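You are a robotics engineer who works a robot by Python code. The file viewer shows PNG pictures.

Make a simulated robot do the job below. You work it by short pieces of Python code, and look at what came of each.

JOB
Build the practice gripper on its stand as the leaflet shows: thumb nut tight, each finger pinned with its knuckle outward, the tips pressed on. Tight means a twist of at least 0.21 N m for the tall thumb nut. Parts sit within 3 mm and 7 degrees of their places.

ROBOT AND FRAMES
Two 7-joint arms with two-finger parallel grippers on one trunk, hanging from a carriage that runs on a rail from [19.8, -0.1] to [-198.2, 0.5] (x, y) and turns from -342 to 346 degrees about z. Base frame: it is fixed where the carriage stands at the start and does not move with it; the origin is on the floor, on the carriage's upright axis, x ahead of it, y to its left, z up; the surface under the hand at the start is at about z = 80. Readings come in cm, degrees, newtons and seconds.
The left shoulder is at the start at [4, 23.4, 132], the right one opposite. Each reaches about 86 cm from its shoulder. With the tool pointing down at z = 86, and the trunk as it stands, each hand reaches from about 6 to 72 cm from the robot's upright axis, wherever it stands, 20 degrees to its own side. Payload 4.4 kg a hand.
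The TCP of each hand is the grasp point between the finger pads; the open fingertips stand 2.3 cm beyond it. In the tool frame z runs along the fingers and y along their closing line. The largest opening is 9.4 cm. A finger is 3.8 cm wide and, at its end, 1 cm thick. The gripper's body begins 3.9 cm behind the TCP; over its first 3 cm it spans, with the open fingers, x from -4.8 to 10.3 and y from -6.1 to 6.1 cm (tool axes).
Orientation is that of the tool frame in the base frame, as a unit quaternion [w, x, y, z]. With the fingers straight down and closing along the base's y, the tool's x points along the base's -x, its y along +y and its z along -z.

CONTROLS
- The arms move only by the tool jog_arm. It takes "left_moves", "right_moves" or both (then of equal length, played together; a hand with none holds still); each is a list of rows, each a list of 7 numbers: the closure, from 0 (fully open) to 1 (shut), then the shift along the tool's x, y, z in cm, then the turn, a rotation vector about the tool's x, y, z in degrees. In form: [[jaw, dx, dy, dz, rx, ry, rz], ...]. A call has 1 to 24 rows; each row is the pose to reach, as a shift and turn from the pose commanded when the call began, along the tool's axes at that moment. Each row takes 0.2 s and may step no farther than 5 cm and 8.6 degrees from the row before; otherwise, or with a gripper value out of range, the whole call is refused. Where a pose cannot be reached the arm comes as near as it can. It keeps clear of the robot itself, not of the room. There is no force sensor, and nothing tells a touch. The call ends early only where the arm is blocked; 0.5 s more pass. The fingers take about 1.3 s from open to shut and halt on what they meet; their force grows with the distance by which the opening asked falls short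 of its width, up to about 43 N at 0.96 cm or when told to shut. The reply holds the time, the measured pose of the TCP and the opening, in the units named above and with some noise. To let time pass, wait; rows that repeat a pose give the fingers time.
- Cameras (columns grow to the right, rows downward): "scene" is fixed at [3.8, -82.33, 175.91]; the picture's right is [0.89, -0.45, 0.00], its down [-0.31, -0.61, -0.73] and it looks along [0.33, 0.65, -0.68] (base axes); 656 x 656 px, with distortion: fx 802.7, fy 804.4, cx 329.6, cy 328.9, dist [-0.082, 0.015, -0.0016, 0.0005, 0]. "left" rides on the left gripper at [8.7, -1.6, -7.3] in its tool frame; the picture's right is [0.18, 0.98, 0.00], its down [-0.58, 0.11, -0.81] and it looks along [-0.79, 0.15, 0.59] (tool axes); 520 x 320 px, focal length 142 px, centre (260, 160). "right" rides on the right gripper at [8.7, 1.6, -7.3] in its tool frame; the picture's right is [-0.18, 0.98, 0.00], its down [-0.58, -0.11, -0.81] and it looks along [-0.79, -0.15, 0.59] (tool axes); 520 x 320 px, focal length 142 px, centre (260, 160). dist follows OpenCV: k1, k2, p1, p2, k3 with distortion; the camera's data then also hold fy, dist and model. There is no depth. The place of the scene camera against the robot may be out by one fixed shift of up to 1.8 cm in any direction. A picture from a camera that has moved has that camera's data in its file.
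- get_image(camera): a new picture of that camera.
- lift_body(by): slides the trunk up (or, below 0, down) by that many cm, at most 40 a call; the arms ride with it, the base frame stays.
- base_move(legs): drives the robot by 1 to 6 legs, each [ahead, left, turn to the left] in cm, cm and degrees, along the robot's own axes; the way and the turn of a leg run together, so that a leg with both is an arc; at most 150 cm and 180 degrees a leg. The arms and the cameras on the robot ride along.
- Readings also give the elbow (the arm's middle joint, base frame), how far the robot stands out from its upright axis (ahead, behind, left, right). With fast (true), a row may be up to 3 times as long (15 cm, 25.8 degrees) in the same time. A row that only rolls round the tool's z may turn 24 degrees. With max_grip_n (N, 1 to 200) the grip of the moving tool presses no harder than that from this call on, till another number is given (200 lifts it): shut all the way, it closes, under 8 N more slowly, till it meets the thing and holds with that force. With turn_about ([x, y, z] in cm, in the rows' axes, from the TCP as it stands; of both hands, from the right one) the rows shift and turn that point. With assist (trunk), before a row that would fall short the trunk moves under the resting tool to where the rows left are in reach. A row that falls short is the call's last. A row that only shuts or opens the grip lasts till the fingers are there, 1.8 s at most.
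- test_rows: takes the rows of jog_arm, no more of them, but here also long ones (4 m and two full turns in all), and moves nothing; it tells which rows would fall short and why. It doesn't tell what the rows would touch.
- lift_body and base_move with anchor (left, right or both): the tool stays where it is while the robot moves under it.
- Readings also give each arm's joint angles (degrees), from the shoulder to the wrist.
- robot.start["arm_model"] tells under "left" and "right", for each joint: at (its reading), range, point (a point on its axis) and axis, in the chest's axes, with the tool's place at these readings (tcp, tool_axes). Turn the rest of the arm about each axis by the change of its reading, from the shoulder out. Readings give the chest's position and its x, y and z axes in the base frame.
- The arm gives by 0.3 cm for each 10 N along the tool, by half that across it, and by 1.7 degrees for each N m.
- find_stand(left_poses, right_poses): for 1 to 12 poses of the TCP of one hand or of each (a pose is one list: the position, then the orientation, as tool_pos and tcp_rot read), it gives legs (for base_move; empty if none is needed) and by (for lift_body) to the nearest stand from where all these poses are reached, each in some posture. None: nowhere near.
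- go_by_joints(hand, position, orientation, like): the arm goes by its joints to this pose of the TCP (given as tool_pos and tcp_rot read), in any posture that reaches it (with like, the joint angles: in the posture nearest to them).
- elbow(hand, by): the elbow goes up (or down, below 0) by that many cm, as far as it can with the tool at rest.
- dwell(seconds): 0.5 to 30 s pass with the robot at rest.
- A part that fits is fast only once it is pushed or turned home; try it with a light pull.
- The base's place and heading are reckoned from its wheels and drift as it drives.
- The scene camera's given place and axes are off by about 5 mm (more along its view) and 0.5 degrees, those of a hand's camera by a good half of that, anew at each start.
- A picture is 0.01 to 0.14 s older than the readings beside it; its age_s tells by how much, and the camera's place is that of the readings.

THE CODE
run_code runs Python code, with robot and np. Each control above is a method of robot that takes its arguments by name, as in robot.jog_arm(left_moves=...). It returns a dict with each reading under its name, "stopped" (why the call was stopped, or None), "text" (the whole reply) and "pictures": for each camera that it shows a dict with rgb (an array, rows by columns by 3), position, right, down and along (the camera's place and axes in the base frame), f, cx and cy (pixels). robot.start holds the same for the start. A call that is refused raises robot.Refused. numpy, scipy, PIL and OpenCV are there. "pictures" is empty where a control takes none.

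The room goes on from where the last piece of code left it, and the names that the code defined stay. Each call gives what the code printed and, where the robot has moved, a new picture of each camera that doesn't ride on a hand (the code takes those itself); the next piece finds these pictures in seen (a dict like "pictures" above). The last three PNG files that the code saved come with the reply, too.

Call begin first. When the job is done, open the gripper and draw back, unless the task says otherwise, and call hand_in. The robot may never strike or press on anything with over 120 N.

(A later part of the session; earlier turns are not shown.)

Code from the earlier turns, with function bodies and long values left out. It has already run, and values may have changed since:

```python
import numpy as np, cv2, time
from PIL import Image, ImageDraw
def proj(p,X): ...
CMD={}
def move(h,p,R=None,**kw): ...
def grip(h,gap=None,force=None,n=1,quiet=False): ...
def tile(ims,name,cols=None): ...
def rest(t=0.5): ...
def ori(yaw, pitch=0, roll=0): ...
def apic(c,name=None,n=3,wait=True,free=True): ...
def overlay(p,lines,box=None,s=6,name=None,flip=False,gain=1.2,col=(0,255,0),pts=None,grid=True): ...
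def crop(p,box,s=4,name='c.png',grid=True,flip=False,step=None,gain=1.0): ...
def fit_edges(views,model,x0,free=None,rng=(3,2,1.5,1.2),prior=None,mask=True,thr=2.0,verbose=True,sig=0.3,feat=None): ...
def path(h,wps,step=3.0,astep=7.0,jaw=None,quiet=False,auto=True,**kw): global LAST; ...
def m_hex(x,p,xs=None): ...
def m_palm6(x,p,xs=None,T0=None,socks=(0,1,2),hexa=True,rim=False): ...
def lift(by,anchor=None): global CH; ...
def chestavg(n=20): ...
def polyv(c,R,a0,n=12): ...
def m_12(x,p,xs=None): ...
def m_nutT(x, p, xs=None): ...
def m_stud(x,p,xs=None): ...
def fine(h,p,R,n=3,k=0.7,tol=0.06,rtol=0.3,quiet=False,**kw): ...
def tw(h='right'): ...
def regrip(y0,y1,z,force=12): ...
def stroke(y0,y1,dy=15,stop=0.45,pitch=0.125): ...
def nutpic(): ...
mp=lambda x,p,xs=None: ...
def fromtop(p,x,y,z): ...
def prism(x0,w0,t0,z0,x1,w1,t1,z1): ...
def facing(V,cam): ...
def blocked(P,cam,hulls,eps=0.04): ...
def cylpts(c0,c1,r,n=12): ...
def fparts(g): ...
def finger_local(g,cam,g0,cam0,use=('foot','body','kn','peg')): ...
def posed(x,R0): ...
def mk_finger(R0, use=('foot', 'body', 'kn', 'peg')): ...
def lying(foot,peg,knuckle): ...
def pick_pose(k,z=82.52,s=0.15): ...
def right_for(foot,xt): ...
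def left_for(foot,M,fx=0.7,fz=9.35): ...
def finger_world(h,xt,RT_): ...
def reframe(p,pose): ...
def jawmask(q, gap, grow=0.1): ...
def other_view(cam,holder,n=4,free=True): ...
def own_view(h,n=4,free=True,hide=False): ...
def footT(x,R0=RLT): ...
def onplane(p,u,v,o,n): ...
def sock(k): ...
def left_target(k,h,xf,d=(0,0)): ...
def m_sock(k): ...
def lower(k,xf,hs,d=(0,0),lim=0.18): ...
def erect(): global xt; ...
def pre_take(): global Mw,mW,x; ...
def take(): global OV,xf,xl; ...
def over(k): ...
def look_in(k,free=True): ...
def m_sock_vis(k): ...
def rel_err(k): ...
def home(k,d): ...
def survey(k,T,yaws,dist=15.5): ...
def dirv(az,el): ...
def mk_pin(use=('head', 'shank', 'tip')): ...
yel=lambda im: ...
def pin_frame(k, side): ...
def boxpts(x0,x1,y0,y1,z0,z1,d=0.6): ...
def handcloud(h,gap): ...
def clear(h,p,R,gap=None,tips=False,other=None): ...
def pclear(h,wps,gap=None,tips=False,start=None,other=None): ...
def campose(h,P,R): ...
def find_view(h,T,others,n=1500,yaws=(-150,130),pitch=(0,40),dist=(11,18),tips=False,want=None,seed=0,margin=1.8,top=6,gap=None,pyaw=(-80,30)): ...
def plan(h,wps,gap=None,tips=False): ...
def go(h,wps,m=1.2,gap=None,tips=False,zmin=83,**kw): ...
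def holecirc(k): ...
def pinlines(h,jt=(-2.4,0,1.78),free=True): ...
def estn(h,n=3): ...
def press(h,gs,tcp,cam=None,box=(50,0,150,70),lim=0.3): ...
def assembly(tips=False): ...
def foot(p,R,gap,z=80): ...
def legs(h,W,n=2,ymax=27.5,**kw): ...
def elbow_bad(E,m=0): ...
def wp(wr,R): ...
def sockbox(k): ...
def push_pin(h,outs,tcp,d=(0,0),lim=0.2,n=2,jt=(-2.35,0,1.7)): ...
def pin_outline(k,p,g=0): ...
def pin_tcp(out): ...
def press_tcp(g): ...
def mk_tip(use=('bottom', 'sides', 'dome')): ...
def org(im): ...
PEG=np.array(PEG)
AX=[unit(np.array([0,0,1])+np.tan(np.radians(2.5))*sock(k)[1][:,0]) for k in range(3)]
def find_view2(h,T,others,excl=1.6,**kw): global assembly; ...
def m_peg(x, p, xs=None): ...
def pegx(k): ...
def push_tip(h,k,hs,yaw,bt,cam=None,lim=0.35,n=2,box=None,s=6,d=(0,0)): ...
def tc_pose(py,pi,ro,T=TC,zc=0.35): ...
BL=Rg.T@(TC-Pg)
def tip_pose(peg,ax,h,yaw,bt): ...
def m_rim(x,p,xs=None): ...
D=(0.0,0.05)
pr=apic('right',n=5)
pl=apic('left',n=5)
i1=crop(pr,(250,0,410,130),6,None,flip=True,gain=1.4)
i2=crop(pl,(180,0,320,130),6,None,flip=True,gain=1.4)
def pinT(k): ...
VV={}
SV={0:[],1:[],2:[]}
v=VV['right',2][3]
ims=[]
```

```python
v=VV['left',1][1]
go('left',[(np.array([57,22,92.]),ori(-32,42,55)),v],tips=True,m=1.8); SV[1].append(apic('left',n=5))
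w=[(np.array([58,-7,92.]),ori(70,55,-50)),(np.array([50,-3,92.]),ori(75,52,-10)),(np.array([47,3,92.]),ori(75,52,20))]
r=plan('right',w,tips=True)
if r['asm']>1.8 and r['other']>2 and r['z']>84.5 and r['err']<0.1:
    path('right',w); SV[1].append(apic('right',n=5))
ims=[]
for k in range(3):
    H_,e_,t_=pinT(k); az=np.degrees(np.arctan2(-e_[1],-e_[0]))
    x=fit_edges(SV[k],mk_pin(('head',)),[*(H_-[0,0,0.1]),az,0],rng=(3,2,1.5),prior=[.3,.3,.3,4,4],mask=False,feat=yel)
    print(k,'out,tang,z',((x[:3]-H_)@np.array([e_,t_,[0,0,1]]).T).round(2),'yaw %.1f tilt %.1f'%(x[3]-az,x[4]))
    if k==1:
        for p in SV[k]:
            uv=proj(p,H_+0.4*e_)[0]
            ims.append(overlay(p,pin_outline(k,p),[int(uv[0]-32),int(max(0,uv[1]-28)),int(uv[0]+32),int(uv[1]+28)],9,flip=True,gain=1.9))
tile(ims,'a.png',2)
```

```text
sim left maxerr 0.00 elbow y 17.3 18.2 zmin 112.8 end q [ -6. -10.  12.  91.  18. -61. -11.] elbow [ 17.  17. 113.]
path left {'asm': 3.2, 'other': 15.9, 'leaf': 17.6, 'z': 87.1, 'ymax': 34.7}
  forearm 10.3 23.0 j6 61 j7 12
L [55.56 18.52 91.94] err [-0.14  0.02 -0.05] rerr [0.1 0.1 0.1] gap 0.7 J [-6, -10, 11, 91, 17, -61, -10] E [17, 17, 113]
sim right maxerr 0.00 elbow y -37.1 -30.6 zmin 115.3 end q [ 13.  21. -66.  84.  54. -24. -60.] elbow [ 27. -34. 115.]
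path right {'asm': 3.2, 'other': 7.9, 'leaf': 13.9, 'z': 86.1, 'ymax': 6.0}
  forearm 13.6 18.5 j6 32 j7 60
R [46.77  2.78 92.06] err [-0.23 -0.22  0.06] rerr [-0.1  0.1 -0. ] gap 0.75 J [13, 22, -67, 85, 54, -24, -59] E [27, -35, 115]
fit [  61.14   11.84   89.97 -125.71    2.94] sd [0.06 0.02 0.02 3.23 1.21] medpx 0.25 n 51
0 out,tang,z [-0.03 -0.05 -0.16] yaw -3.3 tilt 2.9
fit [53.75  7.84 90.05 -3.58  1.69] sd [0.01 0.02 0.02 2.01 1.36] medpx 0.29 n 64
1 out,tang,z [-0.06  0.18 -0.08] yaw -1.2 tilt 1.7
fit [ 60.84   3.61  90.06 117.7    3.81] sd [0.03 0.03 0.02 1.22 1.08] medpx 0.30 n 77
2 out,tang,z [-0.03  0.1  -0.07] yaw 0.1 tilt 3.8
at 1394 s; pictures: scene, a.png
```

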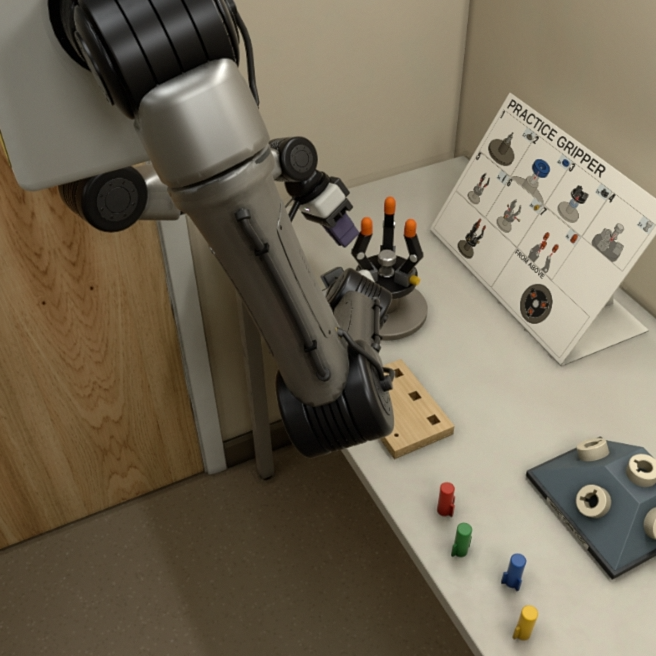

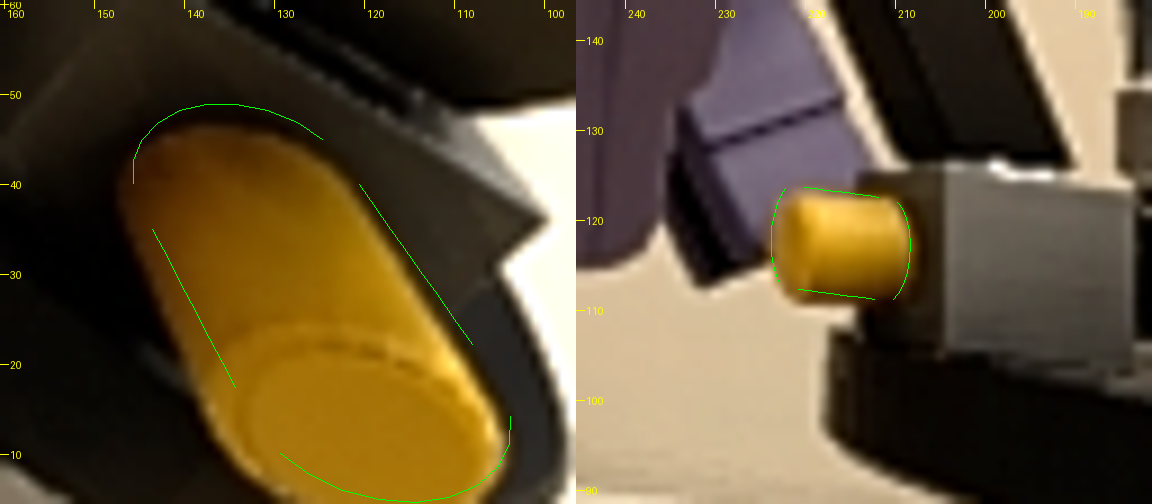

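```python
go('right',[(np.array([45,-4,95.]),ori(70,48,5)),(np.array([46,-16,100.]),ori(40,30,0)),(np.array([47,-22,102.]),ori(10,25,0))],tips=True,m=1.8)
w=[(np.array([52,23,95.]),ori(-25,32,25)),(np.array([47,25,102.]),ori(-10,28,0))]
plan('left',w,tips=True); legs('left',w,n=1,ymax=31)
grip('left',9.4); grip('right',9.4)
print(clear('left',*CMD['left'],tips=True),clear('right',*CMD['right'],tips=True))
rest(3)
ps=apic('scene',n=4)
s0=robot.start['pictures']['scene']['rgb']
tile([Image.fromarray(np.array(s0)),Image.fromarray(ps['rgb'])],'a.png')
crop(ps,(325,180,450,345),6,'b.png',gain=1.3)
pl=apic('left'); pr=apic('right')
tile([crop(p,(0,0,520,320),2,None,flip=True,gain=1.2) for p in(pl,pr)],'c.png',1)
```

```text
sim right maxerr 0.00 elbow y -39.9 -36.1 zmin 115.3 end q [-17.  22. -17. 121.   8. -73.  16.] elbow [ 10. -36. 116.]
path right {'asm': 5.4, 'other': 9.4, 'leaf': 28.4, 'z': 87.0, 'ymax': 4.4}
  forearm 15.9 20.9 j6 73 j7 52
R [ 46.73 -22.07 102.09] err [-0.27 -0.07  0.09] rerr [ 0.   0.4 -0.2] gap 0.75 J [-18, 22, -17, 122, 8, -74, 17] E [10, -37, 116]
sim left maxerr 0.00 elbow y 18.5 22.3 zmin 112.8 end q [-22.  -3.   7. 121.   8. -73. -18.] elbow [  7.  22. 114.]
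path left {'asm': 4.5, 'other': 31.7, 'leaf': 22.9, 'z': 89.5, 'ymax': 33.2}
  forearm 12.0 34.0 j6 73 j7 18
L [51.89 22.97 95.02] err [-0.11 -0.03  0.02] rerr [0.1 0.1 0.1] gap 0.7 J [-14, -6, 10, 102, 18, -63, -17] E [12, 20, 113]
L [ 46.83  24.9  102.02] err [-0.17 -0.1   0.02] rerr [0.3 0.3 0.3] gap 0.7 J [-22, -3, 7, 121, 8, -73, -18] E [7, 22, 114]
L [ 46.82  24.95 102.06] err [-0.18 -0.05  0.06] rerr [0.4 0.3 0.3] gap 9.39 J [-22, -3, 7, 122, 8, -73, -18] E [7, 22, 114]
R [ 46.7  -22.03 102.07] err [-0.3  -0.03  0.07] rerr [-0.1  0.3 -0. ] gap 9.41 J [-18, 22, -17, 122, 8, -74, 17] E [10, -37, 116]
{'asm': 11.0, 'other': 33.1, 'leaf': 35.5, 'z': 99.1, 'ymax': 32.6} {'asm': 22.0, 'other': 33.1, 'leaf': 35.5, 'z': 99.1, 'ymax': -15.0}
at 1407 s; pictures: scene, a.png, b.png, c.png
```

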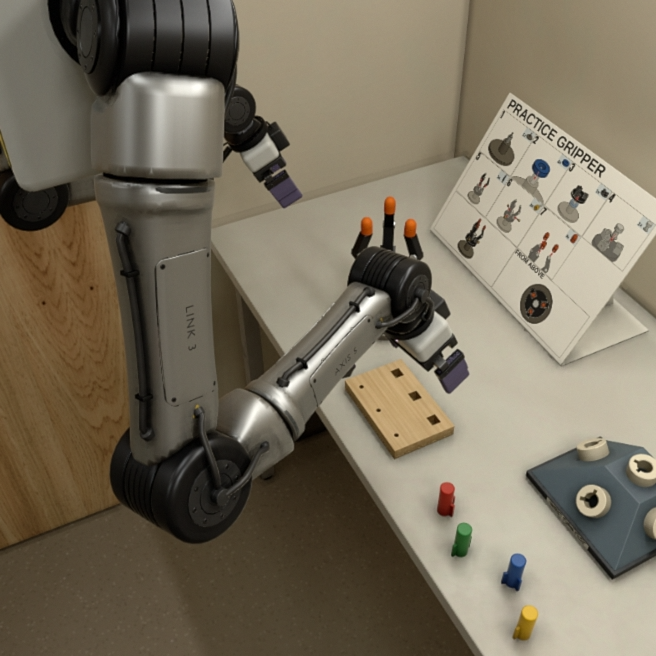

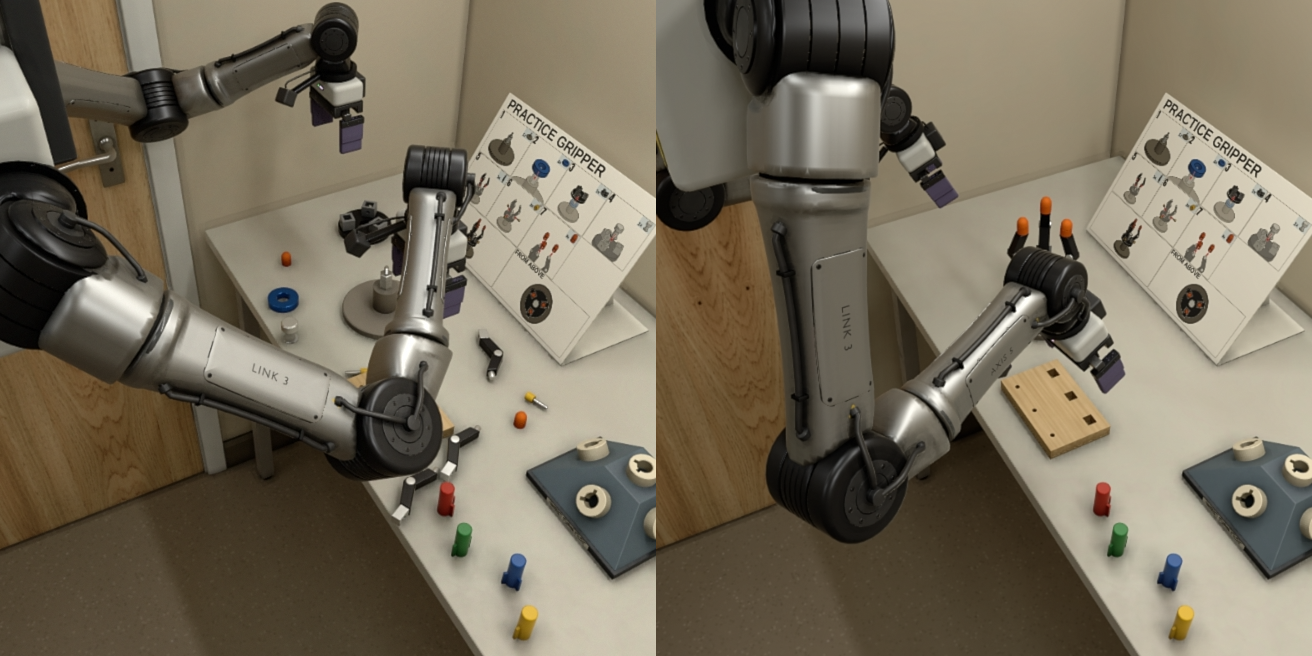

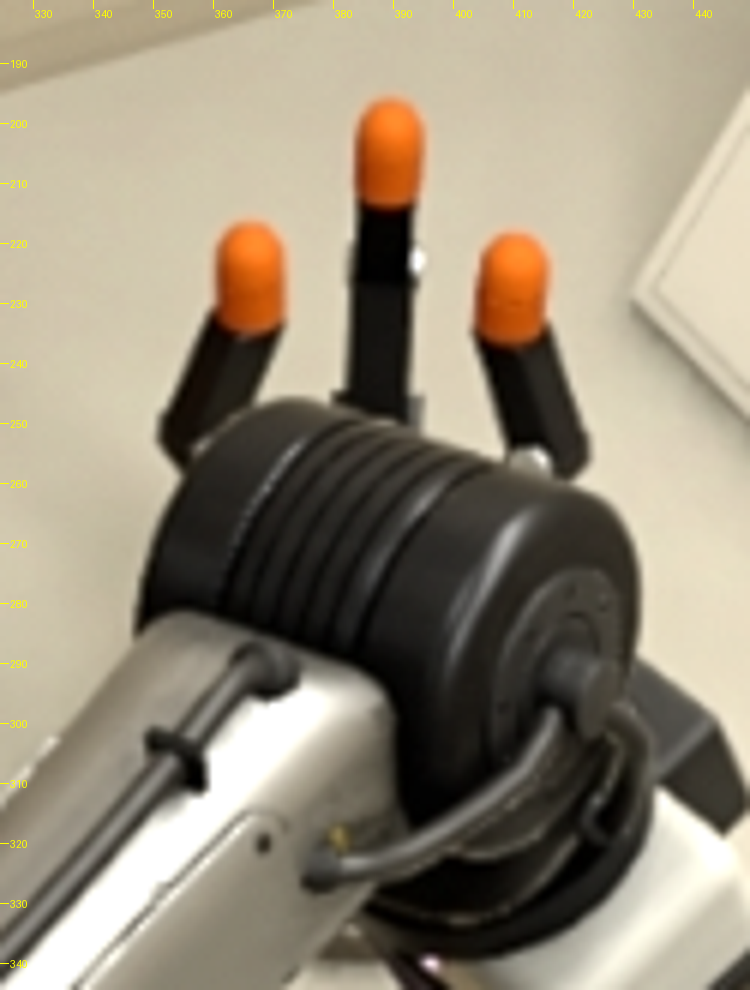

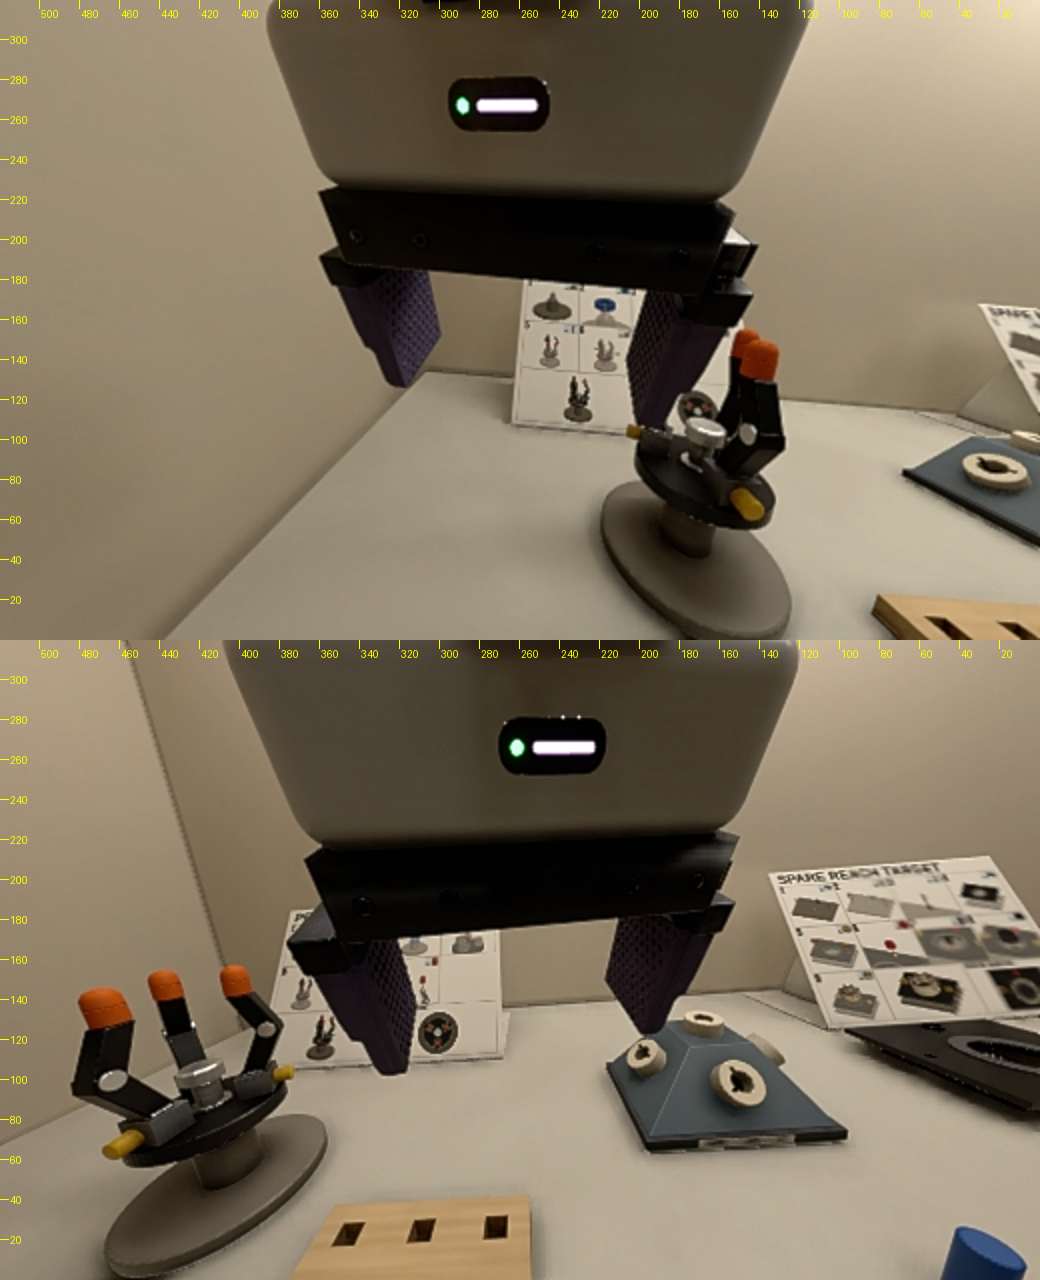

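Request:
hand_in()

```text
Handed in.
```

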